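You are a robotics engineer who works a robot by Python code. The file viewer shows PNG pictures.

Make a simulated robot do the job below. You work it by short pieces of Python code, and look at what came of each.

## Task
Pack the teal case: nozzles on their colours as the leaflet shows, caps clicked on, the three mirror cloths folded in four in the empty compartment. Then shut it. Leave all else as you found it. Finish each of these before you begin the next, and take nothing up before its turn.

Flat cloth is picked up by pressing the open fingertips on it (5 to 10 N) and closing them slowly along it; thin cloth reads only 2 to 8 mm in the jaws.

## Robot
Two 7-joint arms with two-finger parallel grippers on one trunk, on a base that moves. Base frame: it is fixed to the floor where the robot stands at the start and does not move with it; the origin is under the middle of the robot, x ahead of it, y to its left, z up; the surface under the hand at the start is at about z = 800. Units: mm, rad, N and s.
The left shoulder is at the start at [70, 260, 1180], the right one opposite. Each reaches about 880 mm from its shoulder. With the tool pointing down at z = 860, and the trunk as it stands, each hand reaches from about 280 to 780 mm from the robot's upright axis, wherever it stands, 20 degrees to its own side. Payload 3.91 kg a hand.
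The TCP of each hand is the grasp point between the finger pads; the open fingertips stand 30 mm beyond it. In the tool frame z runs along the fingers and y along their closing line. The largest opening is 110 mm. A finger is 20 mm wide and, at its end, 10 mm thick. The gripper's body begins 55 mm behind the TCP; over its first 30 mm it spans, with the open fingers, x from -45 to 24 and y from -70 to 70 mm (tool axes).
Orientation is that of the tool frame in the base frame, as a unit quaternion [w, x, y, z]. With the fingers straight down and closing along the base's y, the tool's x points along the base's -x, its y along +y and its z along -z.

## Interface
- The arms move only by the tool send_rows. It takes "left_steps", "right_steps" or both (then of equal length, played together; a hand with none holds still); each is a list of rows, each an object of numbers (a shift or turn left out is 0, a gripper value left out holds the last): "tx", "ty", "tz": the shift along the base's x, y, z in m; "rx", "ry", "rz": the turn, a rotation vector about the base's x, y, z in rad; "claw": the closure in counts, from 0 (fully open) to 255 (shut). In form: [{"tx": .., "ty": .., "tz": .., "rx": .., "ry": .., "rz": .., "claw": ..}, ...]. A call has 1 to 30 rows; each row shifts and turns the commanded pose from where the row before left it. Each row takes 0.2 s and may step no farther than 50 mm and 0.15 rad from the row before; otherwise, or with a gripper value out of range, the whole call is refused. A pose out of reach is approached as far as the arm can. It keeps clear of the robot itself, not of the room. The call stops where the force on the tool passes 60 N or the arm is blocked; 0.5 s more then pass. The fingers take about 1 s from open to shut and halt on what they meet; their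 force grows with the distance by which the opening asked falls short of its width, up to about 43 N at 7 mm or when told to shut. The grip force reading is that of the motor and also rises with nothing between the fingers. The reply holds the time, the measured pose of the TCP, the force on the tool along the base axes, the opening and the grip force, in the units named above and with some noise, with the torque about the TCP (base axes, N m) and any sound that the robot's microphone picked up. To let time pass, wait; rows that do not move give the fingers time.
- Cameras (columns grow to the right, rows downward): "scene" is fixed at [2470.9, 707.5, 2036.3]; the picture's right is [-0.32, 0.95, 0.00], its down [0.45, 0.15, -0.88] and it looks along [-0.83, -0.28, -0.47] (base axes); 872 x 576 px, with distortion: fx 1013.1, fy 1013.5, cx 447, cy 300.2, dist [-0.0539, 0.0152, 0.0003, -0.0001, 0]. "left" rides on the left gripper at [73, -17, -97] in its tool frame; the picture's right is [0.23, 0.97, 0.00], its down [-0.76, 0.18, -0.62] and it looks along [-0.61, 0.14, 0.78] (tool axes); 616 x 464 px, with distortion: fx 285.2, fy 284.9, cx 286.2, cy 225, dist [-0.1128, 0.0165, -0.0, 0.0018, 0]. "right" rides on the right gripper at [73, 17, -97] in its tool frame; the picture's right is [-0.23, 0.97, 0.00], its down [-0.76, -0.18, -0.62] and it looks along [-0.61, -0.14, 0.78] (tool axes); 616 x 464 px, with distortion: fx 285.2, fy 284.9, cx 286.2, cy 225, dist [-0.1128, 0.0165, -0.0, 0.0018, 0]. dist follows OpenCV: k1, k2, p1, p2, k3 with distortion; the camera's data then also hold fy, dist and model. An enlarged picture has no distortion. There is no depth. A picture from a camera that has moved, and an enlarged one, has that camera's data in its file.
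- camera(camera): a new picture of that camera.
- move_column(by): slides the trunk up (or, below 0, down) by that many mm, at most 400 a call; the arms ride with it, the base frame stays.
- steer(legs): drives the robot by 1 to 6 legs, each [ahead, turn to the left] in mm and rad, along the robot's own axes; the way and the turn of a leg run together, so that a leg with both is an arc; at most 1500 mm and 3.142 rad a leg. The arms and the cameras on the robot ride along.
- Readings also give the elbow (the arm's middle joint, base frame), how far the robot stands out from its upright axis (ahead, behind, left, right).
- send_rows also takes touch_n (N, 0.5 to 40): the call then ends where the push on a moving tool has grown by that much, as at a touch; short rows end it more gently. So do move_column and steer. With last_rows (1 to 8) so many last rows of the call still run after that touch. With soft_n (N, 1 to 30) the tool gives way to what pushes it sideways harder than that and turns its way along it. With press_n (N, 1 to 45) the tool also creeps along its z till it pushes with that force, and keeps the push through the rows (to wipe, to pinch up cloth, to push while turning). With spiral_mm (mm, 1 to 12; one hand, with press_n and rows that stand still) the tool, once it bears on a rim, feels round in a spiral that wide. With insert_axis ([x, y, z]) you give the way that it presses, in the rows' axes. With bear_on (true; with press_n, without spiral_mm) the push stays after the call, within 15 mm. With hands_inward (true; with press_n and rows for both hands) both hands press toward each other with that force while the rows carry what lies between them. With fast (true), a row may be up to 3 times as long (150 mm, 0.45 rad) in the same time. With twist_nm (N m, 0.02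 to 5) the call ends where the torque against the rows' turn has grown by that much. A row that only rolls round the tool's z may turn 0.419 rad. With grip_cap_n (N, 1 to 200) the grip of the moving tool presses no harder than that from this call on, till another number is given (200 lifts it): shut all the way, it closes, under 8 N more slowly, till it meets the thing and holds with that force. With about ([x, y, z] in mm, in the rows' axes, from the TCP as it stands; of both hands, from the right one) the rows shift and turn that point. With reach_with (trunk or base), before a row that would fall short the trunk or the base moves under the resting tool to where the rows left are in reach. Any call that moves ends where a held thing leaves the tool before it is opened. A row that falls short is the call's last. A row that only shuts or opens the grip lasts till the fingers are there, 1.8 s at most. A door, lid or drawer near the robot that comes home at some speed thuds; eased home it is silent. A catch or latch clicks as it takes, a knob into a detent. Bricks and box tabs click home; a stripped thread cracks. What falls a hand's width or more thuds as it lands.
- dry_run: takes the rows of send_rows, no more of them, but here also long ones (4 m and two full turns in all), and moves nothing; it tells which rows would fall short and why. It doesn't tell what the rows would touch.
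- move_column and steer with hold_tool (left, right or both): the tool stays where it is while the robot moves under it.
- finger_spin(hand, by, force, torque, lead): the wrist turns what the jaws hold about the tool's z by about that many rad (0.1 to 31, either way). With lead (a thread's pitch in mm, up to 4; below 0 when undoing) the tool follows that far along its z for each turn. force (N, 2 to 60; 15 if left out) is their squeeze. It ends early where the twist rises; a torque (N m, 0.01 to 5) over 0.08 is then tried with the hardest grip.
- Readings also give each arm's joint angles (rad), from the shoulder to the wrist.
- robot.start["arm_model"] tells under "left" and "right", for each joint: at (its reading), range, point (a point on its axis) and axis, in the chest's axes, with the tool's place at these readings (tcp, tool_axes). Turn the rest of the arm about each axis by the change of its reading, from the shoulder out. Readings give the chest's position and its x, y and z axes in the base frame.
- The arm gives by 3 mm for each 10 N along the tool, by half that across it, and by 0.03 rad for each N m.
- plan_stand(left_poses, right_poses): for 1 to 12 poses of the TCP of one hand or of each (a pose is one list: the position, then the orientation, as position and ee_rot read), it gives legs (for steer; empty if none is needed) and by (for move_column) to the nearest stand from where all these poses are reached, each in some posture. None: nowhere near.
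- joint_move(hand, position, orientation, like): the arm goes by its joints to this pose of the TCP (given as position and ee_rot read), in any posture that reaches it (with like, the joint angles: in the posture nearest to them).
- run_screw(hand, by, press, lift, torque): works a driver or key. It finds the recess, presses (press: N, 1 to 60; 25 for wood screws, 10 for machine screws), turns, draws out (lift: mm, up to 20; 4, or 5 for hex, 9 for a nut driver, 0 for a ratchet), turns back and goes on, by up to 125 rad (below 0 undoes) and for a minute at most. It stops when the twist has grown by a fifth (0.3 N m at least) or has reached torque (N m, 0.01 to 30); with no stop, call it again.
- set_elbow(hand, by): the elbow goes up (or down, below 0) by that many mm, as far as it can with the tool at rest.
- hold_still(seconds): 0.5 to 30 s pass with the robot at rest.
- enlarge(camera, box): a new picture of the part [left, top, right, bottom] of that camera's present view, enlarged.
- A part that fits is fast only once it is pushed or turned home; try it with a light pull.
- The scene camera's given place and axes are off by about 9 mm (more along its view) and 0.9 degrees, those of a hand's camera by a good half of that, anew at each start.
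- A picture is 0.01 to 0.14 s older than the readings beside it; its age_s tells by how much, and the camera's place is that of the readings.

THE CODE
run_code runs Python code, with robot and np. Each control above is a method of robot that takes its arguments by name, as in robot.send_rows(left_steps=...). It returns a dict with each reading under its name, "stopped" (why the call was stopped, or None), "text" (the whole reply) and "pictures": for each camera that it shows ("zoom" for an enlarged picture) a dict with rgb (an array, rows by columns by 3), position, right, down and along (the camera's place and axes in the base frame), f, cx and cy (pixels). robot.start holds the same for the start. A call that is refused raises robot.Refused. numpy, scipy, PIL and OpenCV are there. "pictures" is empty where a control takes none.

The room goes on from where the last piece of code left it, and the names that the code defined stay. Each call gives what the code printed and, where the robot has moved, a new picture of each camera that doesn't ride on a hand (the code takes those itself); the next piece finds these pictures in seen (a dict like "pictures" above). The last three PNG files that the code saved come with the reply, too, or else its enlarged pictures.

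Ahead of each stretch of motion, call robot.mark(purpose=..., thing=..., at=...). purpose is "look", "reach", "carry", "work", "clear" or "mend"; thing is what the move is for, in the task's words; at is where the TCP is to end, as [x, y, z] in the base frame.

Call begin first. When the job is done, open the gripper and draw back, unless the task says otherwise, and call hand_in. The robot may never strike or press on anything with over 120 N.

Request:
begin()

```text
The code runs in /workdir/runs/start0.
time: 0.0
left_position: [507.2, 379.0, 1197.7]
left_ee_rot: [0.0, 0.0, 1.0, 0.0]
left_wrist_force: [0.0, 0.0, 0.0]
left_moment: [0.0, 0.0, 0.0]
left_grip_width: 110.2
left_finger_force: 0.0
left_joint angles: [-0.576, 2.559, 0.742, 1.569, -1.445, 0.775, 2.258]
left_elbow: [268.0, 451.0, 1442.0]
right_position: [519.9, -83.8, 1149.3]
right_ee_rot: [-0.001, -0.002, 1.0, 0.0]
right_wrist_force: [0.0, 0.0, 0.0]
right_moment: [0.0, 0.0, 0.0]
right_grip_width: 110.2
right_finger_force: 0.0
right_joint angles: [2.566, -0.03, -2.51, 1.656, -0.522, 0.923, -3.011]
right_elbow: [297.0, -231.0, 1483.0]
trunk travel left (down, up): [-690.0, 250.0]
robot x, y, heading: [-0.1, -1.0, -0.003]
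stands out: [570.0, 280.0, 540.0, 330.0]
chest position: [0.2, 0.2, 1179.8]
chest axes: [[1.0, 0.0, -0.0002], [0.0, 1.0, -0.0001], [0.0002, 0.0001, 1.0]]
at 0 s; pictures: scene
```

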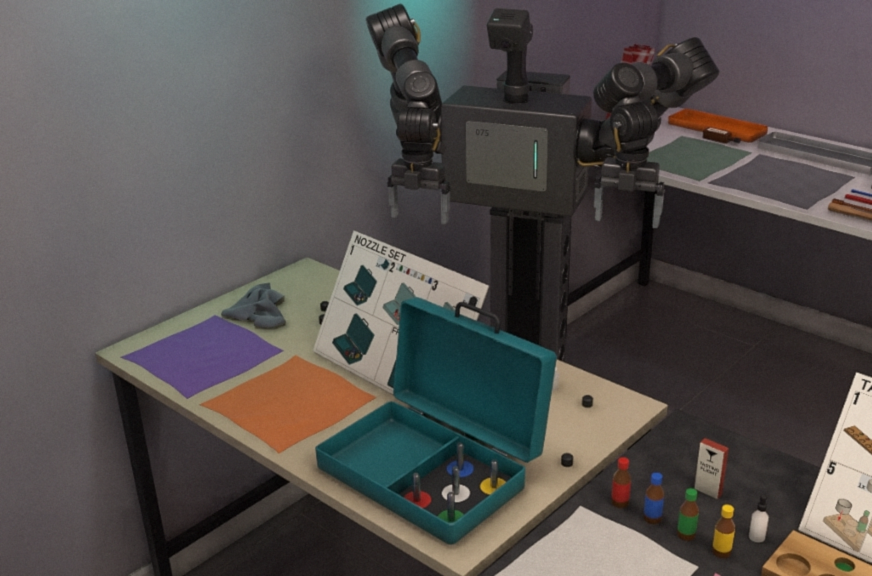

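```python
import numpy as np, json
from PIL import Image
print(robot.start.keys())
print(robot.start['arm_model'])
for k,v in robot.start['pictures'].items(): print(k,{a:b for a,b in v.items() if a!='rgb'})
def save(p,name,scale=1):
    im=Image.fromarray(p['rgb'])
    if scale!=1: im=im.resize((int(im.width*scale),int(im.height*scale)),Image.LANCZOS)
    im.save(name)
L=robot.camera(camera='left'); R=robot.camera(camera='right')
print(L['text'])
save(L['pictures']['left'],'l.png',1.5); save(R['pictures']['right'],'r.png',1.5)
z=robot.enlarge(camera='scene',box=[300,220,520,400])
print(z['text'])
save(z['pictures']['zoom'],'z.png')
```

```text
dict_keys(['stopped', 'text', 'time', 'left_position', 'left_ee_rot', 'left_wrist_force', 'left_moment', 'left_grip_width', 'left_finger_force', 'left_joint angles', 'left_elbow', 'right_position', 'right_ee_rot', 'right_wrist_force', 'right_moment', 'right_grip_width', 'right_finger_force', 'right_joint angles', 'right_elbow', 'trunk travel left (down, up)', 'robot x, y, heading', 'stands out', 'chest position', 'chest axes', 'pictures', 'arm_model'])
{'left': {'at': [-0.57666, 2.55935, 0.74246, 1.5687, -1.44583, 0.7758, 2.25933], 'range': [[-1.15192, 2.96706], [-0.40143, 2.56563], [-2.56563, 2.56563], [0.03491, 2.51327], [-1.46608, 1.46608], [-2.00713, 2.00713], [-3.00197, 3.00197]], 'point': [[69.8, 187.6, 0.1], [69.8, 260.0, 0.1], [121.5, 322.4, 79.6], [267.5, 450.5, 262.4], [472.2, 336.8, 263.5], [506.7, 378.7, 208.2], [506.8, 378.7, 153.2]], 'axis': [[0.0, -1.0, -0.0001], [0.8384, 0.0001, -0.545], [-0.4552, -0.5497, -0.7004], [0.346, 0.6156, -0.7081], [-0.4535, -0.5509, -0.7006], [-0.7718, 0.6359, -0.0004], [-0.0006, -0.0001, 1.0]], 'slides': [False, False, False, False, False, False, False], 'tcp': [506.8, 378.7, 18.2], 'tool_axes':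 [[-1.0, 0.0007, -0.0006], [0.0007, 1.0, 0.0001], [0.0006, 0.0001, -1.0]]}, 'right': {'at': [2.56616, -0.02967, -2.50978, 1.65632, -0.52133, 0.92258, -3.01139], 'range': [[-1.15192, 2.96706], [-0.40143, 2.56563], [-2.56563, 2.56563], [0.03491, 2.51327], [-1.46608, 1.46608], [-2.00713, 2.00713], [-3.00197, 3.00197]], 'point': [[69.8, -188.0, 0.1], [69.8, -260.3, 0.0], [131.5, -257.0, 95.3], [296.3, -230.9, 303.3], [458.4, -92.5, 206.5], [519.7, -84.2, 159.7], [519.6, -84.2, 104.7]], 'axis': [[0.0, -1.0, -0.0001], [0.839, 0.0001, -0.5441], [0.5439, 0.0295, 0.8387], [-0.5085, 0.8066, 0.3014], [0.5989, 0.0798, 0.7968], [-0.1329, 0.9911, 0.0006], [-0.0007, 0.0006, -1.0]], 'slides': [False, False, False, False, False, False, False], 'tcp': [519.5, -84.1, -30.3], 'tool_axes': [[-1.0, -0.003, 0.0007], [-0.003, 1.0, 0.0006], [-0.0007, 0.0006, -1.0]]}}
scene {'position': array([2470.9,  707.5, 2036.3]), 'right': array([-0.3218,  0.9468,  0.    ]), 'down': array([ 0.4472,  0.152 , -0.8814]), 'along': array([-0.8346, -0.2836, -0.4723]), 'f': 1013.1, 'cx': 447.0, 'cy': 300.2, 'fy': 1013.5, 'dist': array([-0.0539,  0.0152,  0.0003, -0.0001,  0.    ]), 'model': 'radial', 'age_s': 0.097}
right {'position': array([ 447.6,  -67.3, 1246.9]), 'right': array([ 0.2249,  0.9744, -0.0013]), 'down': array([ 0.7628, -0.1752,  0.6225]), 'along': array([ 0.6063, -0.141 , -0.7826]), 'f': 285.2, 'cx': 286.2, 'cy': 225.0, 'fy': 284.9, 'dist': array([-0.1128,  0.0165, -0.    ,  0.0018,  0.    ]), 'model': 'radial', 'age_s': 0.086}
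left {'position': array([ 434.8,  361.1, 1294.9]), 'right': array([-0.2258,  0.9742, -0.0018]), 'down': array([0.7618, 0.1777, 0.623 ]), 'along': array([ 0.6072,  0.1393, -0.7822]), 'f': 285.2, 'cx': 286.2, 'cy': 225.0, 'fy': 284.9, 'dist': array([-0.1128,  0.0165, -0.    ,  0.0018,  0.    ]), 'model': 'radial', 'age_s': 0.095}
taken
3.20 times; it has an f, cx and cy of its own
at 0 s; pictures: l.png, r.png, z.png
```

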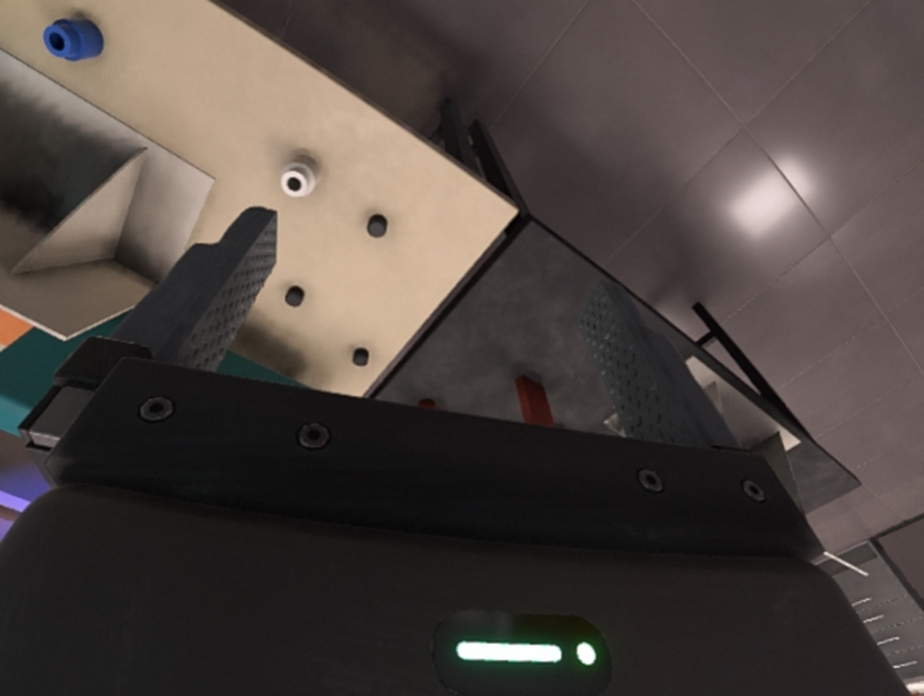

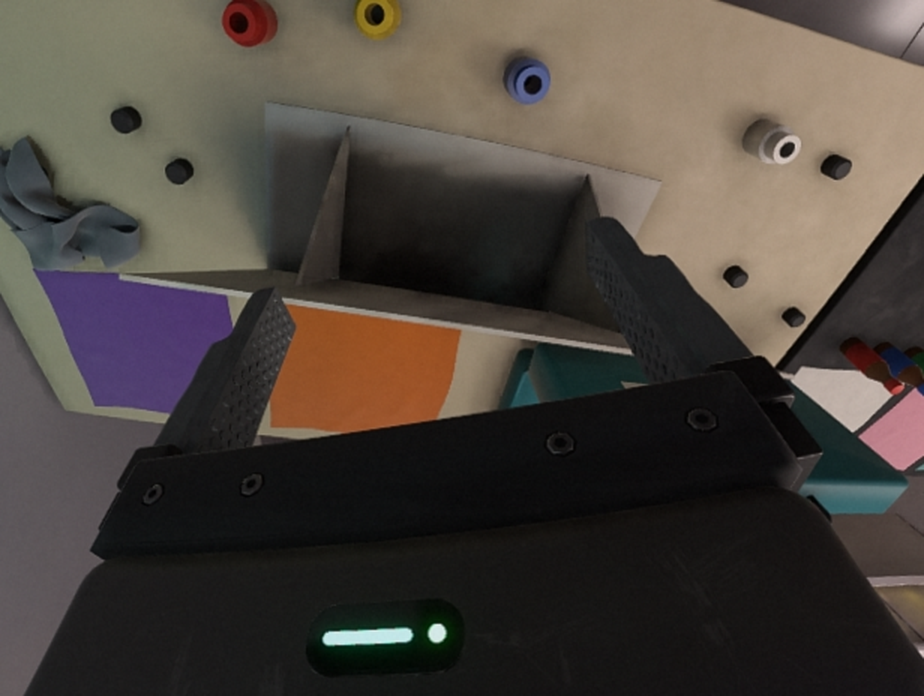

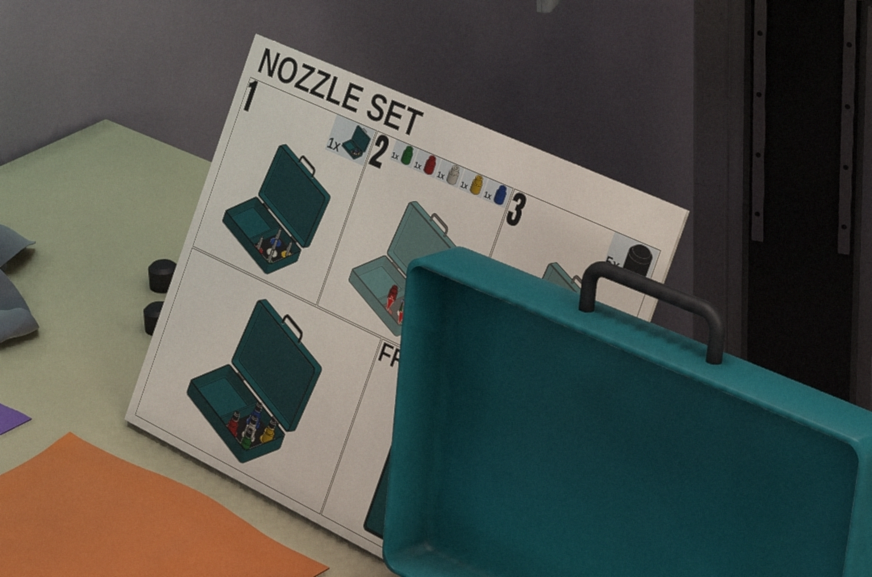

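```python
def zoom(cam,box,name):
    z=robot.enlarge(camera=cam,box=box); save(z['pictures']['zoom'],name); return z['pictures']['zoom']
z1=zoom('scene',[300,380,560,560],'z1.png')
z2=zoom('scene',[90,240,400,470],'z2.png')
z3=zoom('scene',[320,225,465,321],'z3.png')
```

```text
at 0 s; pictures: z1.png, z2.png, z3.png
```

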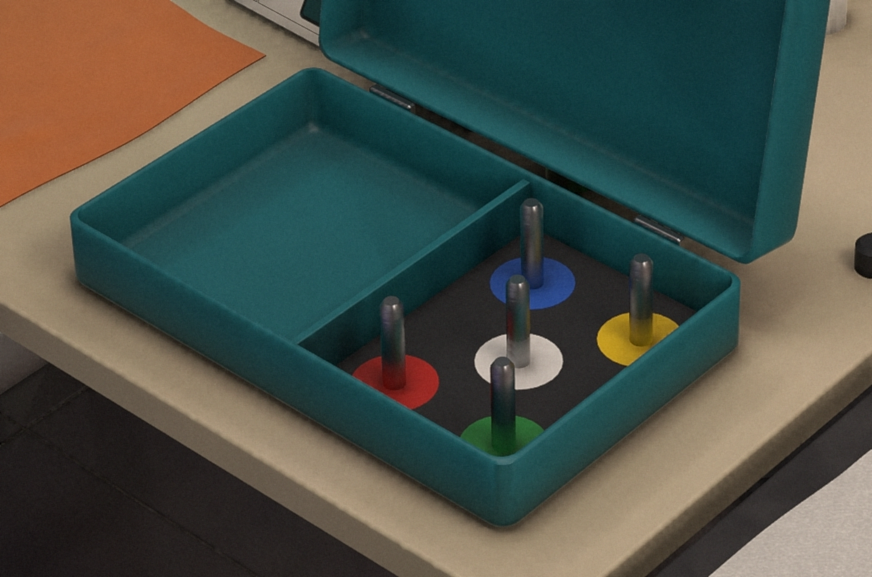

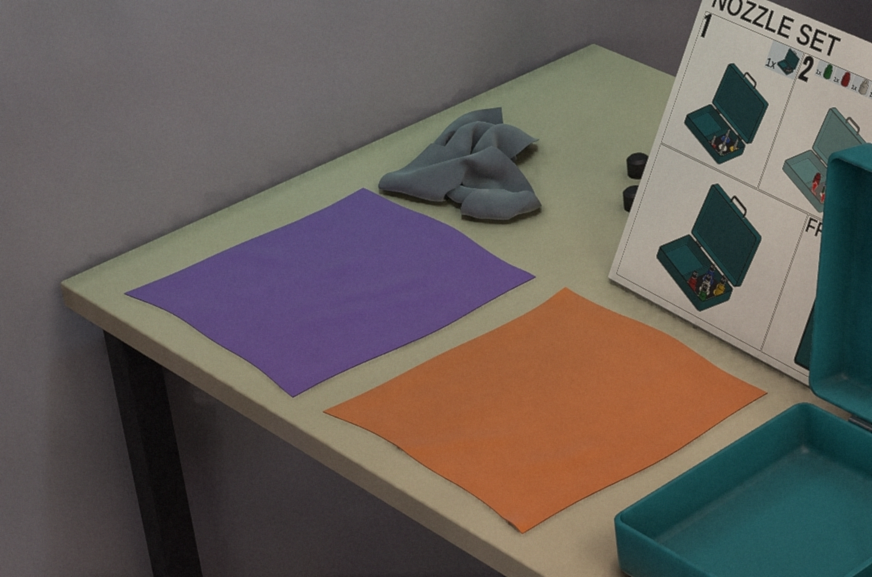

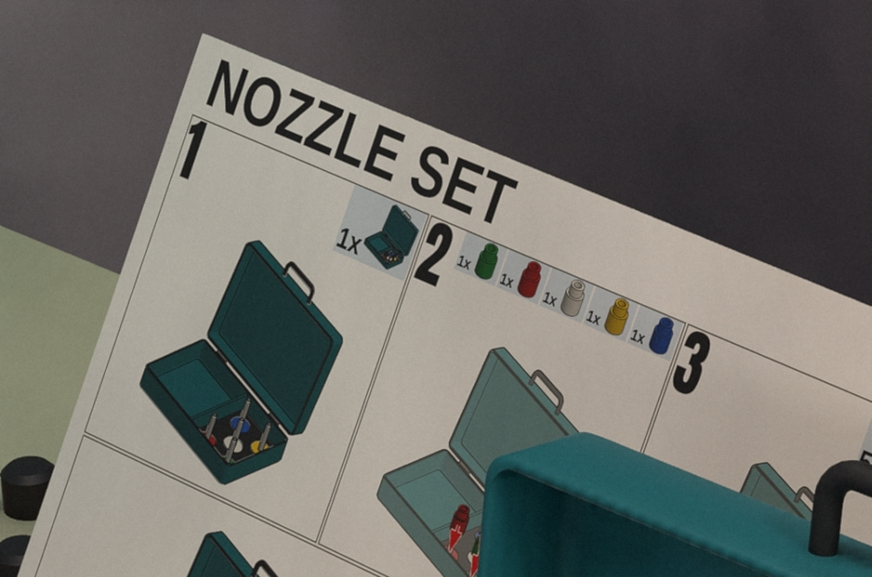

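```python
import cv2
def ray(p,u,v):
    f=p['f']; fy=p.get('fy',f) or f
    if p.get('dist') is not None and np.any(p['dist']):
        K=np.array([[f,0,p['cx']],[0,fy,p['cy']],[0,0,1.]])
        q=cv2.undistortPointsIter(np.array([[[u,v]]],float),K,np.array(p['dist'],float),None,None,(cv2.TERM_CRITERIA_COUNT|cv2.TERM_CRITERIA_EPS,100,1e-10))[0,0]
    else: q=[(u-p['cx'])/f,(v-p['cy'])/fy]
    d=q[0]*np.array(p['right'])+q[1]*np.array(p['down'])+np.array(p['along'])
    return np.array(p['position'],float),d/np.linalg.norm(d)
def bp(p,u,v,z=800):
    o,d=ray(p,u,v); return o+d*(z-o[2])/d[2]
def proj(p,X):
    X=np.atleast_2d(np.array(X,float))-p['position']
    x=X@p['right']; y=X@p['down']; z=X@p['along']; a=x/z; b=y/z
    if p.get('dist') is not None:
        k1,k2,p1,p2,k3=p['dist']; r2=a*a+b*b; g=1+k1*r2+k2*r2*r2+k3*r2**3
        a,b=a*g+2*p1*a*b+p2*(r2+2*a*a), b*g+p1*(r2+2*b*b)+2*p2*a*b
    return np.c_[p['f']*a+p['cx'],(p.get('fy') or p['f'])*b+p['cy']]
def tri(obs):
    A=np.zeros((3,3)); b=np.zeros(3); rs=[]
    for p,u,v in obs:
        o,d=ray(p,u,v); M=np.eye(3)-np.outer(d,d); A+=M; b+=M@o; rs.append((o,M))
    X=np.linalg.solve(A,b); return X,[round(float(np.linalg.norm(M@(X-o))),1) for o,M in rs]
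np.set_printoptions(precision=1,suppress=True,linewidth=160)
S0=robot.start['pictures']['scene']; L0=L['pictures']['left']; R0=R['pictures']['right']
print({k:v for k,v in z1.items() if k!='rgb'})
for n,(u,v) in dict(t1=(97,353),t2=(306,258),t3=(667,406),t4=(463,572),cap1=(587,404),cap2=(567,463),leafL=(314,351)).items(): print(n,bp(S0,u,v))
for n,(u,v) in dict(p1=(125,293),p2=(364,188),p3=(536,277),p4=(294,396),o1=(324,411),o2=(566,288),o3=(767,393),o4=(523,532),g=(460,180)).items(): print(n,bp(z2,u,v))
for n,(u,v,zz) in dict(c1=(77,283,800),c2=(505,527,800),c3=(739,345,800),red=(395,382,810),green=(503,440,810),white=(518,361,810),blue=(532,283,810),yellow=(640,338,810)).items(): print(n,bp(z1,u,v,zz))
for n,(u,v) in dict(red=(250,22),yel=(377,16),blue=(527,80),white=(765,138),c1=(126,119),c2=(179,171),c3=(836,167),c4=(736,277),c5=(793,317),ba=(265,102),bb=(661,181)).items(): print(n,bp(R0,u/1.5,v/1.5,810))
for n,(u,v) in dict(blue=(80,38),white=(299,172),c3=(377,226),c4=(294,296),c5=(360,356),tc=(519,211),bb=(214,180)).items(): print('L',n,bp(L0,u/1.5,v/1.5,810))
za=zoom('scene',[560,380,872,576],'z1.png')
zb=zoom('scene',[600,20,872,260],'z2.png')
zc=zoom('scene',[310,300,410,395],'z3.png')
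```

```text
{'position': array([2470.9,  707.5, 2036.3]), 'right': array([-0.3,  0.9,  0. ]), 'down': array([ 0.4,  0.2, -0.9]), 'along': array([-0.8, -0.3, -0.5]), 'f': 3228.7, 'cx': 490.3, 'cy': -254.2, 'age_s': 0.097}
t1 [ 803.4 -734.6  800. ]
t2 [ 176.3 -489.9  800. ]
t3 [592.3 573.  800. ]
t4 [1217.5  310.8  800. ]
cap1 [640.1 406.6 800. ]
cap2 [858.9 412.1 800. ]
leafL [ 628.2 -250.9  800. ]
p1 [ 800.7 -670.5  800. ]
p2 [ 549.5 -562.3  800. ]
p3 [ 650.4 -318.6  800. ]
p4 [ 901.  -427.5  800. ]
o1 [ 913.1 -390.2  800. ]
o2 [ 659.3 -282.7  800. ]
o3 [763.  -36.1 800. ]
o4 [1013.7 -146.3  800. ]
g [ 503.4 -478.7  800. ]
c1 [1034.8  -50.5  800. ]
c2 [1158.3  270.2  800. ]
c3 [961.4 352.8 800. ]
red [1071.8  172.9  810. ]
green [1100.2  249.5  810. ]
white [1030.3  235.3  810. ]
blue [956.5 219.9 810. ]
yellow [986.3 297.8 810. ]
red [ 408.8 -219.7  810. ]
yel [ 434.1 -111.   810. ]
blue [513.5   7.9 810. ]
white [608.8 245.8 810. ]
c1 [ 447.4 -378.3  810. ]
c2 [ 510.5 -351.4  810. ]
c3 [653.7 337.4 810. ]
c4 [777.6 244.8 810. ]
c5 [862.  343.8 810. ]
ba [ 474.4 -233.5  810. ]
bb [635.9 137.5 810. ]
L blue [510.7   9.7 810. ]
L white [611.  249.2 810. ]
L c3 [657.4 346.8 810. ]
L c4 [782.6 251.4 810. ]
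L c5 [869.7 353.8 810. ]
L tc [600.1 507.6 810. ]
L bb [639.7 150.1 810. ]
at 0 s; pictures: z1.png, z2.png, z3.png
```

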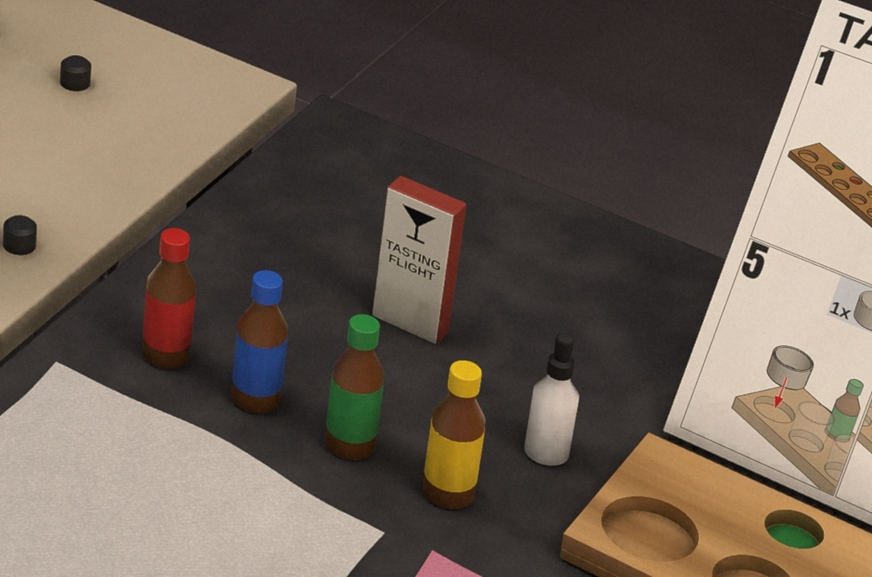

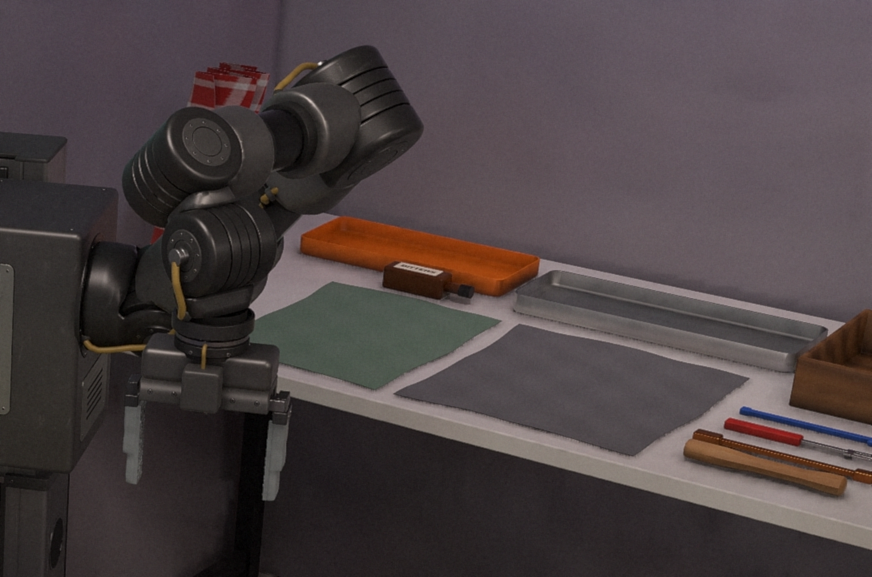

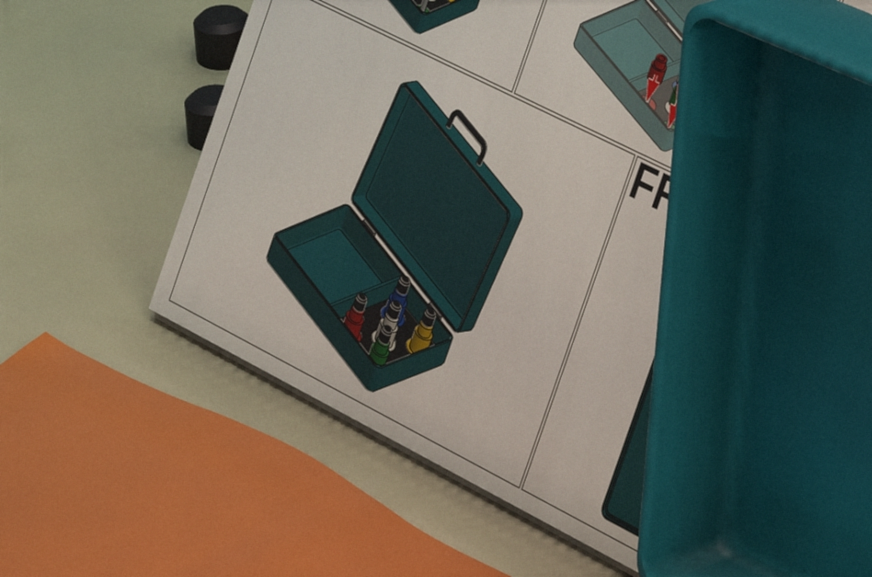

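```python
k=1/1.5
print('c3',tri([(S0,587,401),(L0,377*k,226*k),(R0,836*k,167*k)]))
print('c3 LR',tri([(L0,377*k,226*k),(R0,836*k,167*k)]))
print('c5',tri([(S0,567,459),(L0,360*k,356*k),(R0,793*k,317*k)]))
print('c5 LR',tri([(L0,360*k,356*k),(R0,793*k,317*k)]))
print('c4 LR',tri([(L0,294*k,296*k),(R0,736*k,277*k)]))
print('bb LR',tri([(L0,214*k,180*k),(R0,661*k,181*k)]))
print('white top',tri([(L0,294*k,183*k),(R0,787*k,149*k)]))
print('blue top',tri([(L0,58*k,41*k),(R0,533*k,85*k)]))
print('tc',tri([(S0,667,405),(L0,519*k,211*k)]))
print('c1',tri([(S0,324,306),(R0,126*k,119*k)]))
print('c2',tri([(S0,322,319),(R0,179*k,171*k)]))
za=zoom('right',[0,0,308,232],'z1.png')
zb=zoom('right',[308,0,616,232],'z2.png')
zc=zoom('left',[0,0,400,300],'z3.png')
```

```text
c3 (array([655.3, 369.2, 802.4]), [40.0, 23.1, 19.6])
c3 LR (array([659.8, 346.5, 800.8]), [1.6, 1.6])
c5 (array([868.7, 374.3, 803.8]), [39.0, 21.1, 20.0])
c5 LR (array([874.1, 353.8, 801.1]), [2.7, 2.7])
c4 LR (array([784.9, 250.2, 803.5]), [1.9, 1.9])
bb LR (array([643.7, 144.3, 796.1]), [1.7, 1.7])
white top (array([613.4, 251.2, 838.5]), [0.5, 0.5])
blue top (array([512.8,   7.3, 840.2]), [1.2, 1.2])
tc (array([600.3, 543.2, 796.8]), [31.0, 31.0])
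c1 (array([ 445.9, -330.6,  831.6]), [26.4, 26.4])
c2 (array([ 504. , -309.4,  827.3]), [25.8, 25.8])
at 0 s; pictures: z1.png, z2.png, z3.png
```

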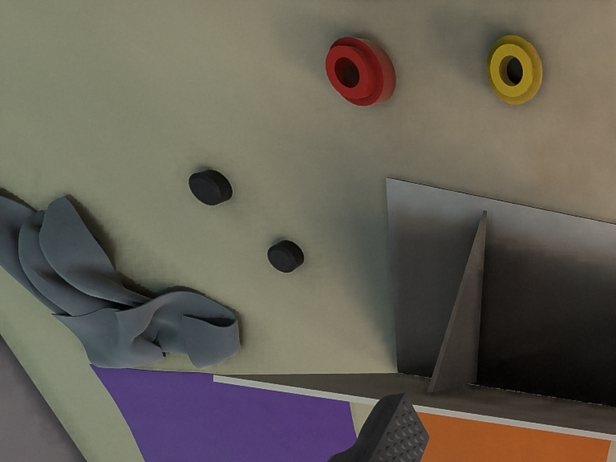

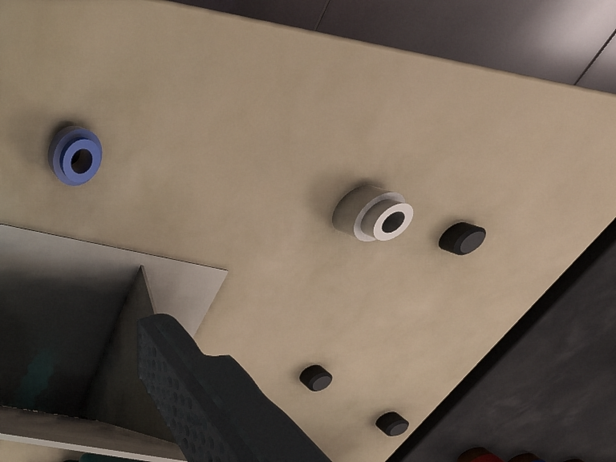

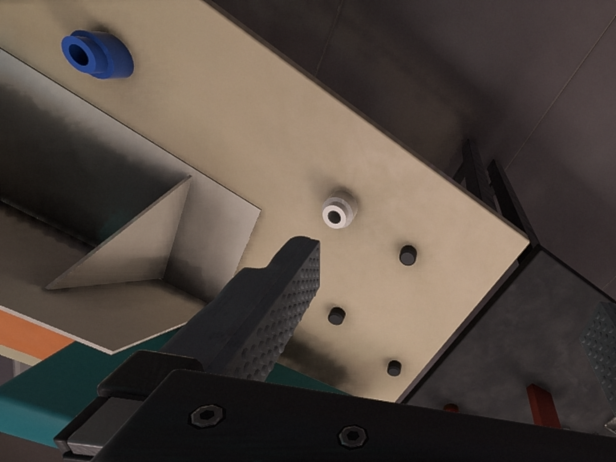

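```python
za=zoom('left',[360,150,616,464],'z1.png')
zb=zoom('right',[440,150,616,464],'z2.png')
zc=zoom('scene',[0,250,480,576],'z3.png')
for n,(u,v) in dict(d1=(528,216),d2=(860,483),f=(700,305),g=(872,538)).items(): print(n,bp(L0,u*k,v*k,770),bp(L0,u*k,v*k,0))
for n,(u,v) in dict(t1=(66,409),e=(0,300)).items(): print(n,bp(R0,u*k,v*k,795))
for n,(u,v) in dict(w1=(150,576),w2=(640,290),w3=(872,370),leg=(645,285)).items(): print(n,bp(S0,u,v,0))
```

```text
d1 [617.3 533.4 770. ] [885.1 786.1   0. ]
d2 [1059.6 1648.3  770. ] [1976.  3536.6    0. ]
f [685.1 846.  770. ] [1052.3 1557.2    0. ]
g [1325.1 2027.7  770. ] [2631.  4472.5    0. ]
t1 [ 811.  -804.2  795. ]
e [ 592.9 -733.6  795. ]
w1 [ 711.9 -780.3    0. ]
w2 [-1486.3   248.7     0. ]
w3 [-1116.1  1195.9     0. ]
leg [-1540.8   261.9    -0. ]
at 0 s; pictures: z1.png, z2.png, z3.png
```

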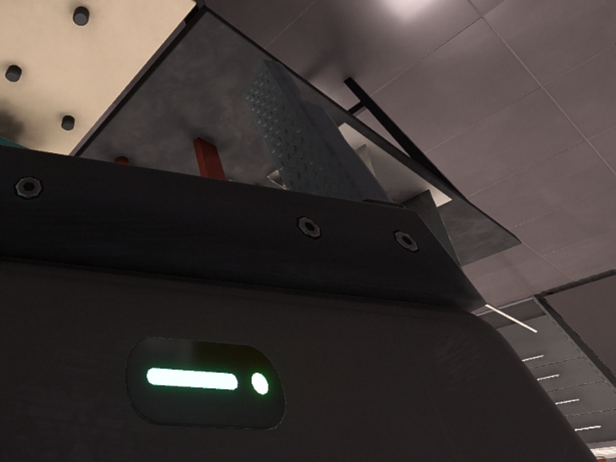

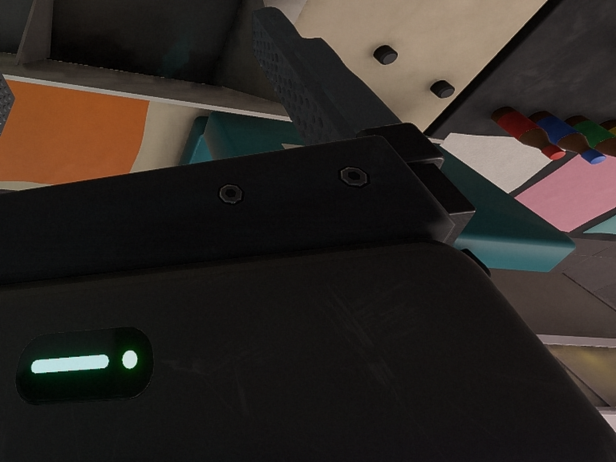

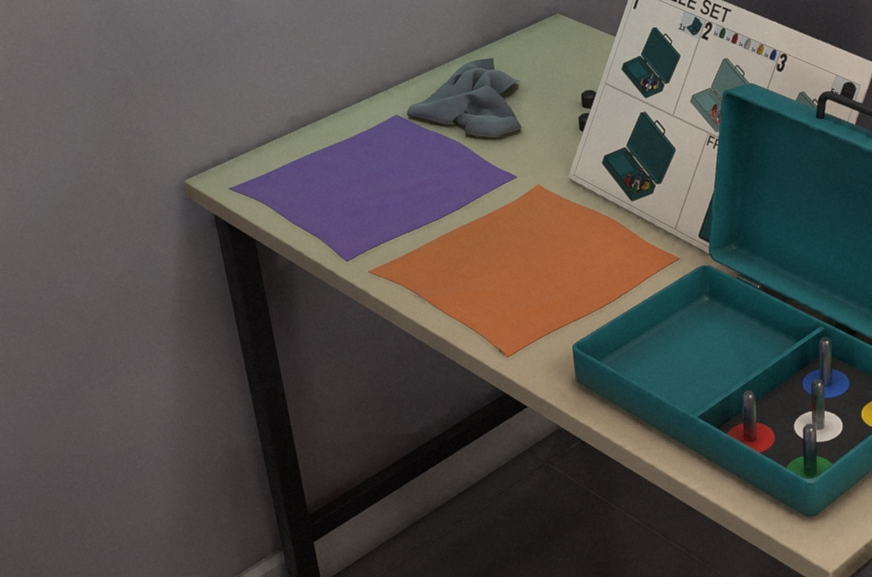

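```python
za=zoom('scene',[360,140,505,236],'z1.png')
zb=zoom('scene',[560,145,705,241],'z2.png')
zc=zoom('scene',[420,60,700,420],'z3.png')
def qR(q):
    from scipy.spatial.transform import Rotation as Ro
    return Ro.from_quat([q[1],q[2],q[3],q[0]]).as_matrix()
for h,z in (('right',za),('left',zb)):
    P=np.array(robot.start[h+'_position']); Rm=qR(robot.start[h+'_ee_rot'])
    for s in (-1,1): print(h,s,P+Rm@np.array([0,s*60,30]),proj(z,P+Rm@np.array([0,s*60,30])))
```

```text
right -1 [ 520.1 -143.8 1119.3] [[ 52.9 451.1]]
right 1 [ 519.6  -23.8 1119.3] [[350.4 491.8]]
left -1 [ 507.2  319.  1167.7] [[ 64.4 449.8]]
left 1 [ 507.2  439.  1167.7] [[399.3 493.9]]
at 0 s; pictures: z1.png, z2.png, z3.png
```

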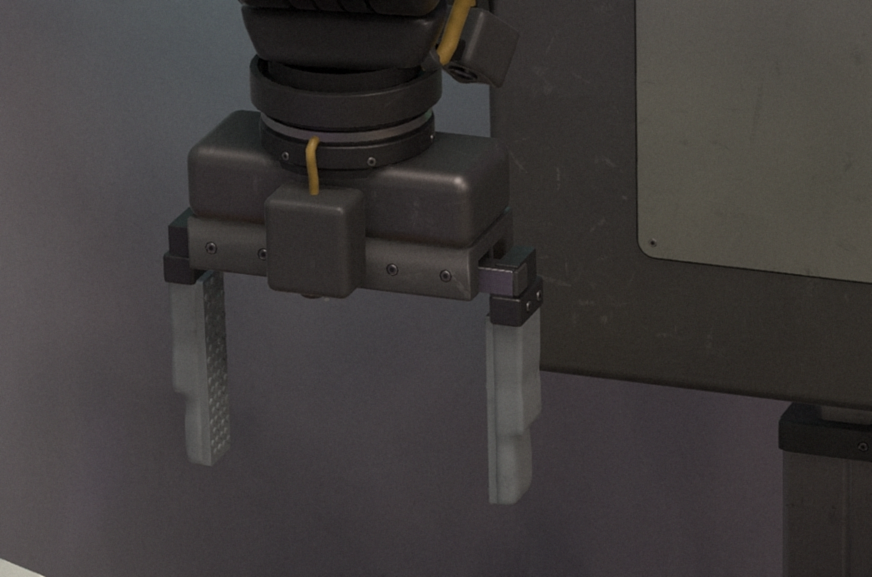

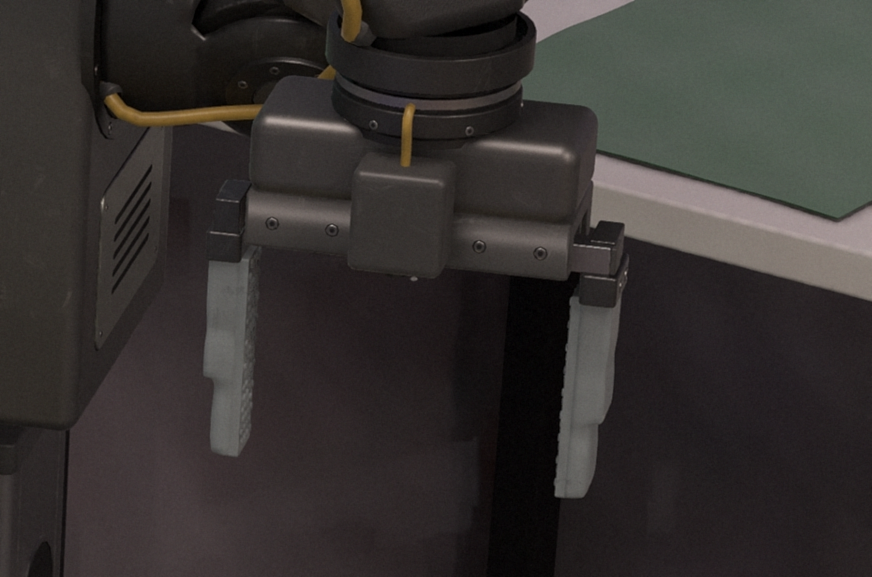

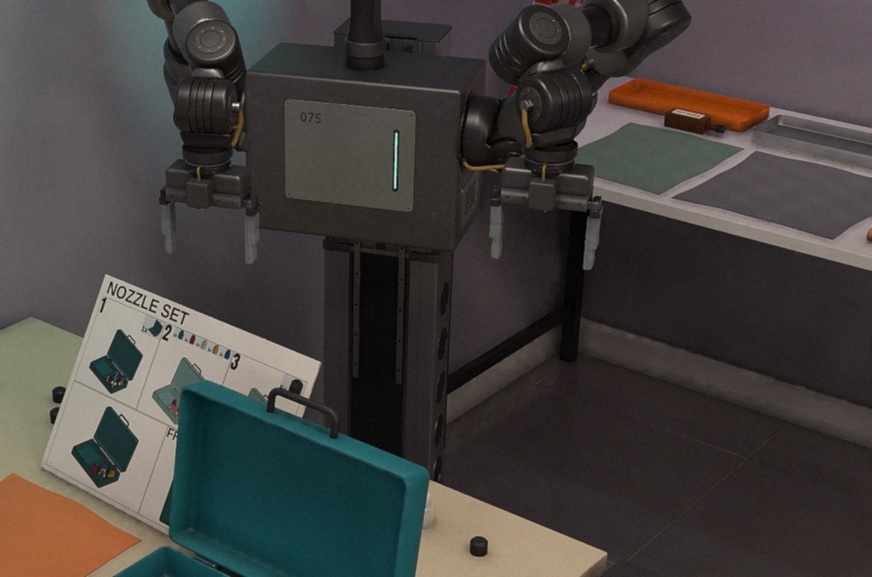

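```python
from scipy.spatial.transform import Rotation as Ro
from scipy.optimize import least_squares
def corr(p,x):
    q=dict(p); Rm=Ro.from_rotvec(x[:3]).as_matrix()
    for a in ('right','down','along'): q[a]=Rm@np.array(p[a])
    q['position']=np.array(p['position'])+x[3:6]; return q
obs=[(za,(204,461),(520.1,-143.8,1119.3)),(za,(506,499),(519.6,-23.8,1119.3)),(zb,(227,452),(507.2,319,1167.7)),(zb,(571,494),(507.2,439,1167.7))]
obs2=[(S0,(587,401),(659.8,346.5,802)),(S0,(567,459),(874,353.8,802)),(S0,(324,306),tuple(bp(R0,126*k,119*k,802))),(S0,(667,405),tuple(bp(L0,519*k,211*k,795))),(S0,(97,353),tuple(bp(R0,66*k,409*k,795)))]
def res(x):
    r=[]
    for p,uv,X in obs: r+=list((proj(corr(p,x),X)[0]-uv)/p['f']*2200/1.0)
    for p,uv,X in obs2: r+=list((proj(corr(p,x),X)[0]-uv)/p['f']*2200/5.0)
    return np.r_[r,x[3:]/9]
sol=least_squares(res,np.zeros(6),x_scale=[.01]*3+[5]*3); SC=sol.x; print(SC[:3]*57.3,SC[3:],res(SC))
S=corr(S0,SC); Z1=corr(z1,SC); Z2=corr(z2,SC)
TZ=795
for n,(u,v) in dict(t1=(97,353),t2=(306,258),t3=(667,405),t4=(463,572)).items(): print(n,bp(S,u,v,TZ))
ang=np.radians(-22.0)
def TF(X):
    c,s=np.cos(ang),np.sin(ang); X=np.array(X,float); return np.array([c*X[0]+s*X[1],-s*X[0]+c*X[1],X[2]])
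def FT(X):
    c,s=np.cos(ang),np.sin(ang); X=np.array(X,float); return np.array([c*X[0]-s*X[1],s*X[0]+c*X[1],X[2]])
for n,(u,v) in dict(t1=(97,353),t2=(306,258),t3=(667,405),t4=(463,572),leafL=(314,351)).items(): print(n,TF(bp(S,u,v,TZ)))
for n,(u,v) in dict(p1=(125,293),p2=(364,188),p3=(536,277),p4=(294,396),o1=(324,411),o2=(566,288),o3=(767,393),o4=(523,532),g=(460,180)).items(): print(n,TF(bp(Z2,u,v,TZ)))
for n,(u,v,zz) in dict(c1=(77,283,TZ),c2=(505,527,TZ),c3=(739,345,TZ),red=(395,382,802),green=(503,440,802),white=(518,361,802),blue=(532,283,802),yellow=(640,338,802)).items(): print(n,bp(Z1,u,v,zz),TF(bp(Z1,u,v,zz)))
for n,(u,v) in dict(red=(250,22),yel=(377,16),blue=(527,80),white=(765,138),c1=(126,119),c2=(179,171),c3=(836,167),c4=(736,277),c5=(793,317),ba=(265,102),bb=(661,181)).items(): print(n,TF(bp(R0,u/1.5,v/1.5,805)))
# trunk / column
ZC=corr(zc,SC)
def bpx(p,u,v,axis,val):
    o,d=ray(p,u,v); return o+d*(val-o[axis])/d[axis]
for x in (60,100,130,160):
    print(x,[bpx(ZC,u,v,0,x) for u,v in ((247,72),(461,95),(455,250),(324,250),(437,262))])
for x in (-100,-50,0,50):
    print(x,[bpx(ZC,u,v,0,x) for u,v in ((324,300),(437,315))])
```

```text
[-0.8 -0.3  1. ] [ -7.8 -11.5  -2.3] [ 1.2 -0.4  0.1 -0.1  0.3 -0.5 -1.3 -0.3 -0.4  1.6 -0.7  1.8 -0.5  1.3 -0.1  1.   0.6  0.6 -0.9 -1.3 -0.3]
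t1 [ 806.2 -811.5  795. ]
t2 [ 178.9 -568.1  795. ]
t3 [595.6 511.1 795. ]
t4 [1220.3  259.   795. ]
t1 [1051.5 -450.4  795. ]
t2 [ 378.7 -459.7  795. ]
t3 [360.8 697.  795. ]
t4 [1034.4  697.3  795. ]
leafL [705.1 -58.4 795. ]
p1 [1024.3 -390.2  795. ]
p2 [ 750.4 -384.4  795. ]
p3 [ 751.2 -114.   795. ]
p4 [1024.2 -120.   795. ]
o1 [1021.1  -80.   795. ]
o2 [745.9 -76.5 795. ]
o3 [748.1 196.2 795. ]
o4 [1020.9  189.7  795. ]
g [ 676.1 -322.6  795. ]
c1 [1038.6 -109.   795. ] [1003.8  288.   795. ]
c2 [1161.4  217.1  795. ] [995.5 636.4 795. ]
c3 [965.2 297.1 795. ] [783.6 637.1 795. ]
red [1071.9  116.4  802. ] [950.2 509.5 802. ]
green [1100.2  194.3  802. ] [947.3 592.3 802. ]
white [1030.2  178.9  802. ] [888.2 551.8 802. ]
blue [956.6 162.2 802. ] [826.2 508.8 802. ]
yellow [986.3 241.3 802. ] [824.1 593.2 802. ]
red [461.6 -52.3 805. ]
yel [444.1  59.2 805. ]
blue [473.6 200.8 805. ]
white [472.8 459.9 805. ]
c1 [ 557.9 -186.4  805. ]
c2 [ 606.8 -137.3  805. ]
c3 [480.2 562.9 805. ]
c4 [631.4 523.  805. ]
c5 [673.  647.8 805. ]
ba [528.4 -40.4 805. ]
bb [539.2 368.7 805. ]
60 [array([  60. , -193.1, 1241.1]), array([  60. ,  163.1, 1236.4]), array([ 60. , 165.2, 973.4]), array([ 60. , -59.9, 943.6]), array([ 60. , 136. , 947.9])]
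100 [array([ 100. , -178.3, 1254.3]), array([ 100. ,  172. , 1249.6]), array([100. , 174.1, 991. ]), array([100. , -47.3, 961.8]), array([100. , 145.3, 966. ])]
130 [array([ 130. , -167.2, 1264.2]), array([ 130. ,  178.6, 1259.6]), array([ 130. ,  180.7, 1004.3]), array([130. , -37.9, 975.4]), array([130. , 152.3, 979.6])]
160 [array([ 160. , -156.1, 1274.1]), array([ 160. ,  185.3, 1269.6]), array([ 160. ,  187.3, 1017.5]), array([160. , -28.4, 989. ]), array([160. , 159.3, 993.1])]
-100 [array([-100. , -109.7,  771.5]), array([-100. ,  102.7,  772.6])]
-50 [array([-50. , -93.9, 796.2]), array([-50. , 114.3, 797.2])]
0 [array([  0. , -78.2, 820.8]), array([  0. , 125.9, 821.8])]
50 [array([ 50. , -62.5, 845.4]), array([ 50. , 137.4, 846.4])]
at 0 s; pictures: none, as the robot has not moved
```

```python
ang=np.radians(-21.6)
def bpv(p,u,v,axis,val):
    o,d=ray(p,u,v); o=TF(o); d=TF(d); return o+d*(val-o[axis])/d[axis]
def zs(box,name):
    z=robot.enlarge(camera='scene',box=box)['pictures']['zoom']; save(z,name); return corr(z,SC)
ZA=zs([380,280,600,480],'z1.png')
ZB=zs([400,430,545,526],'z2.png')
for n,(u,v) in dict(t1=(97,353),t2=(306,258),t3=(667,405),t4=(463,572),leafL=(314,351)).items(): print(n,TF(bp(S,u,v,TZ)))
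for n,(u,v,zz) in dict(c1=(77,283,TZ),c2=(505,527,TZ),c3=(739,345,TZ),red=(395,382,802),green=(503,440,802),white=(518,361,802),blue=(532,283,802),yellow=(640,338,802)).items(): print(n,bp(Z1,u,v,zz),TF(bp(Z1,u,v,zz)))
print('leaf top',bpv(S,353,231,1,-53),bpv(S,489,285,1,360))
print('lid', bpv(S,400,303,1,295), bpv(S,541,365,1,645), bpv(S,556,355,1,645), bpv(S,478,308,1,470), bpv(S,528,461,1,645),bpv(S,542,455,1,645))
print('wall top',bpv(Z1,505,460,1,641),bpv(Z1,739,278,1,643),bpv(Z1,75,215,1,296))
for n,(u,v,vv) in dict(red=(392,297,516),green=(503,358,599),white=(517,276,558),blue=(532,200,514.6),yellow=(642,255,599)).items(): print(n,bpv(Z1,u,v,1,vv))
```

```text
t1 [1048.3 -457.7  795. ]
t2 [ 375.5 -462.4  795. ]
t3 [365.7 694.5 795. ]
t4 [1039.3  690.   795. ]
leafL [704.6 -63.4 795. ]
c1 [1038.6 -109.   795. ] [1005.7  281.   795. ]
c2 [1161.4  217.1  795. ] [999.9 629.4 795. ]
c3 [965.2 297.1 795. ] [788.  631.6 795. ]
red [1071.9  116.4  802. ] [953.7 502.8 802. ]
green [1100.2  194.3  802. ] [951.4 585.6 802. ]
white [1030.2  178.9  802. ] [892.  545.6 802. ]
blue [956.6 162.2 802. ] [829.7 503.  802. ]
yellow [986.3 241.3 802. ] [828.2 587.4 802. ]
leaf top [ 564.2  -53.  1061.5] [ 567.   360.  1056.7]
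lid [ 768.3  295.  1074.8] [ 767.9  645.  1068.7] [ 722.1  645.  1068.4] [ 734.9  470.  1110.5] [798.7 645.  872.2] [754.4 645.  860.6]
wall top [1011.9  641.   857.6] [805.2 643.  861. ] [1014.5  296.   859.1]
red [967.1 516.  879.3]
green [965.2 599.  877.2]
white [905.9 558.  879.3]
blue [842.2 514.6 877.2]
yellow [841.5 599.  877.2]
at 0 s; pictures: z1.png, z2.png
```

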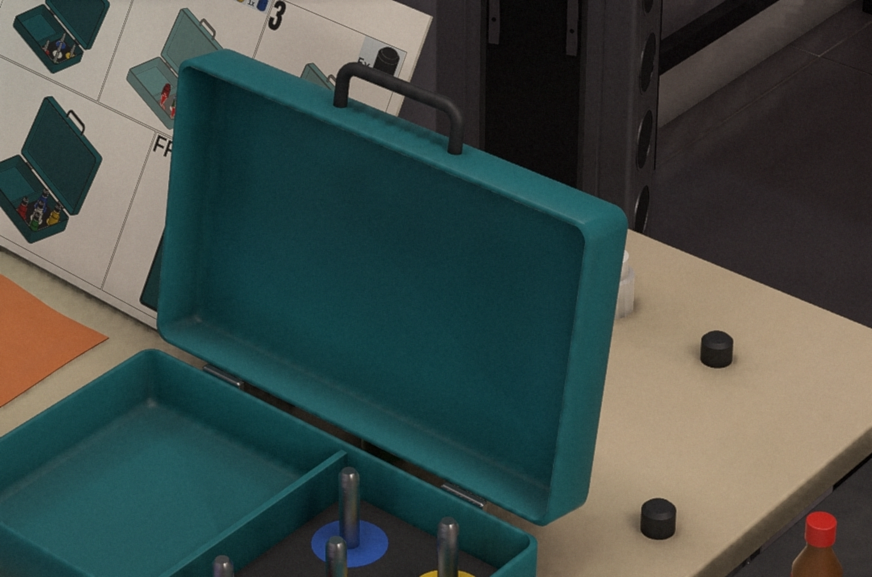

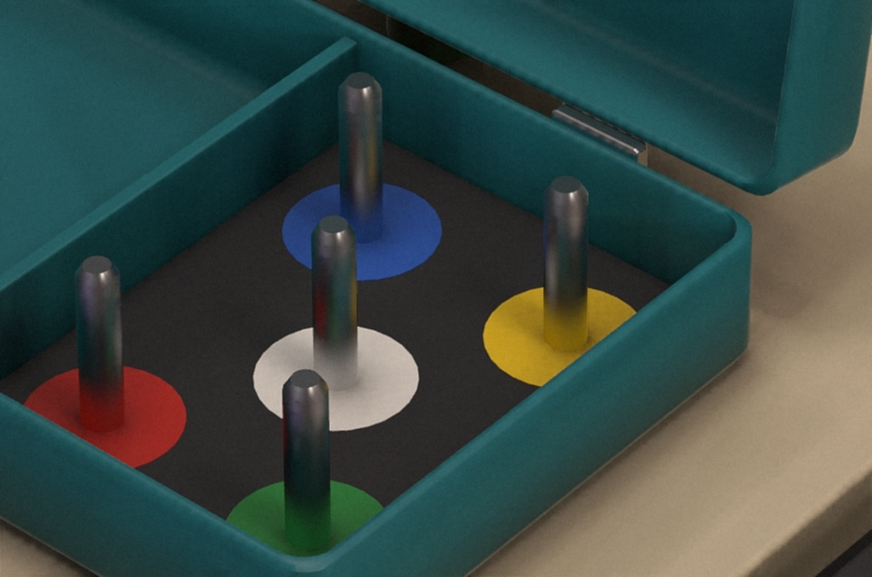

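```python
AM=robot.start['arm_model']
def rodr(a,t):
    K=np.array([[0,-a[2],a[1]],[a[2],0,-a[0]],[-a[1],a[0],0]]); return np.eye(3)+np.sin(t)*K+(1-np.cos(t))*K@K
MD={}
for h in AM:
    m=AM[h]; ax=np.array(m['axis']); ax/=np.linalg.norm(ax,axis=1)[:,None]
    MD[h]=dict(at=np.array(m['at']),rng=np.array(m['range']),pt=np.array(m['point']),ax=ax,tcp=np.array(m['tcp']),R=np.array(m['tool_axes']).T)
def fk(h,q):
    m=MD[h]; Rm=np.eye(3); t=np.zeros(3); pts=[]; axs=[]
    for i in range(7):
        pts.append(Rm@m['pt'][i]+t); axs.append(Rm@m['ax'][i])
        Ri=rodr(m['ax'][i],q[i]-m['at'][i]); ti=m['pt'][i]-Ri@m['pt'][i]
        t=Rm@ti+t; Rm=Rm@Ri
    return Rm@m['tcp']+t,Rm@m['R'],np.array(pts),np.array(axs)
for h in MD:
    p,Rm,pts,axs=fk(h,np.zeros(7)); print(h,p,'\n',Rm,'\n',pts,'\n',axs)
r=robot.dry_run(right_steps=[dict(tx=-0.15,ty=-0.15,tz=-0.1)]); print(r)
print(robot.plan_stand(left_poses=[[1100,194,860,0,0,1,0],[956,162,860,0,0,1,0],[611,249,860,0,0,1,0]])['text'])
```

```text
left [  70.   260.2 -877.9] 
 [[-1.  0.  0.]
 [ 0.  1.  0.]
 [-0.  0. -1.]] 
 [[  69.8  187.6    0.1]
 [  69.8  260.     0.1]
 [  69.9  260.  -113.4]
 [ 100.9  260.1 -378.3]
 [  70.   260.1 -610.4]
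 [  70.   260.1 -687.9]
 [  70.   260.2 -742.9]] 
 [[ 0. -1. -0.]
 [ 1.  0.  0.]
 [-0. -0.  1.]
 [-0. -1. -0.]
 [ 1. -0.  0.]
 [-0. -1. -0.]
 [-0. -0.  1.]]
right [  70.  -260.4 -877.8] 
 [[-1.  0.  0.]
 [ 0.  1. -0.]
 [-0. -0. -1.]] 
 [[  69.8 -188.     0.1]
 [  69.7 -260.3    0.2]
 [  69.8 -260.3 -113.4]
 [ 100.9 -260.3 -378.2]
 [  70.  -260.3 -610.3]
 [  69.9 -260.4 -687.8]
 [  70.  -260.3 -742.8]] 
 [[ 0. -1. -0.]
 [-1.  0. -0.]
 [ 0.  0. -1.]
 [ 0. -1. -0.]
 [-1. -0. -0.]
 [ 0. -1.  0.]
 [ 0. -0. -1.]]
{'stopped': None, 'text': 'every row is in reach', 'every row is in reach': '', 'pictures': {}}
legs: [[0.0, 0.166], [456.2, 0.0], [0.0, -0.689]]
by: 200.0
at 0 s; pictures: scene
```

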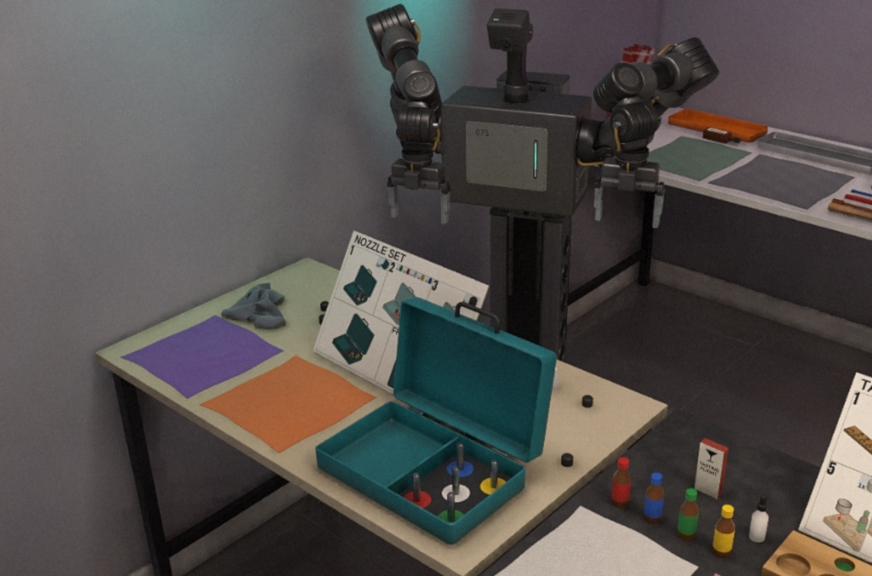

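```python
import time
def Rz(a): return np.array([[np.cos(a),-np.sin(a),0],[np.sin(a),np.cos(a),0],[0,0,1.]])
RD=np.diag([-1.,1,-1])
def wrap(a): return (a+np.pi)%(2*np.pi)-np.pi
# analytic-ish IK: parametrised by joint 7
def Rx(a): return np.array([[1,0,0],[0,np.cos(a),-np.sin(a)],[0,np.sin(a),np.cos(a)]])
def Ry(a): return np.array([[np.cos(a),0,np.sin(a)],[0,1,0],[-np.sin(a),0,np.cos(a)]])
def ik_all(h,p,Rt,n7=48,q7s=None):
    """p,Rt in chest frame. returns list of (q, elbow, j5, j6)"""
    sg=1 if h=='left' else -1
    Sh=np.array([69.8,260.1*sg,0.1]); W=p-Rt[:,2]*190.0; out=[]
    rng=MD[h]['rng']; s7=1 if h=='left' else -1
    R7=Rt@RD.T
    for q7 in (np.linspace(-3,3,n7) if q7s is None else q7s):
        R6=R7@Rz(-s7*q7)   # frame after joint 6
        a6=-R6[:,1]
        # joint5 point lies on circle; shoulder must lie in the elbow plane
        q6s=np.linspace(-2.0,2.0,41)
        def ev(q6):
            R5=R6@Ry(q6); P5=W+77.5*R5[:,2]; d=R5.T@(Sh-P5); 
            D=np.linalg.norm(d); a=379.6; b=234.2
            c=(D*D-a*a-b*b)/(2*a*b)
            if abs(c)>1: return None
            q4=np.arccos(c)+np.arctan2(31,378.4)+np.arctan2(31,232.1)
            # shoulder in forearm frame
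            s=np.array([31,0,232.1])+Ry(q4)@np.array([-31,0,378.4])
            return s[0]-d[0],q4,s,d,R5,P5
        E=[ev(x) for x in q6s]
        for i in range(40):
            if E[i] is None or E[i+1] is None or E[i][0]*E[i+1][0]>0: continue
            x=q6s[i]+(q6s[i+1]-q6s[i])*E[i][0]/(E[i][0]-E[i+1][0]); e=ev(x)
            if e is None: continue
            _,q4,s,d,R5,P5=e
            t=wrap(np.arctan2(d[2],d[1])-np.arctan2(s[2],s[1]))  # d=Rx(t)s ; R4=R5 Rx(t)
            q5=-t*sg; R4=R5@Rx(t); R3=R4@Ry(q4); El=P5+R4@np.array([31,0,232.1])
            # R3=Ry(-q1) Rx(sg q2) Rz(sg q3)
            e_=Ro.from_matrix(R3).as_euler('YXZ')
            for (a1,a2,a3) in (e_,(e_[0]+np.pi,np.pi-e_[1],e_[2]+np.pi)):
                q=np.array([wrap(-a1),wrap(sg*a2),wrap(sg*a3),q4,q5,x,q7])
                if np.all(q>rng[:,0]) and np.all(q<rng[:,1]): out.append((q,El,P5,W))
    return out
t=time.time()
for h in MD:
    q=MD[h]['at'].copy(); q[6]=np.clip(q[6],-3,3); p,Rm,pts,_=fk(h,q)
    for s in ik_all(h,p,Rm,q7s=[q[6]]): print(h,np.round(s[0],3).tolist(),s[1],np.linalg.norm(fk(h,s[0])[0]-p))
print(time.time()-t)
import os; print(os.cpu_count())
```

```text
left [2.561, 0.583, -2.391, 1.568, -1.451, 0.772, 2.259] [268.  451.5 261.8] 0.6948059942907171
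left [-0.581, 2.558, 0.75, 1.568, -1.451, 0.772, 2.259] [268.  451.5 261.8] 0.7427176040934768
right [2.565, -0.03, -2.509, 1.656, -0.522, 0.921, -3.0] [ 296.5 -230.9  303.6] 0.5403708144245679
0.012666702270507812
2
at 0 s; pictures: none, as the robot has not moved
```

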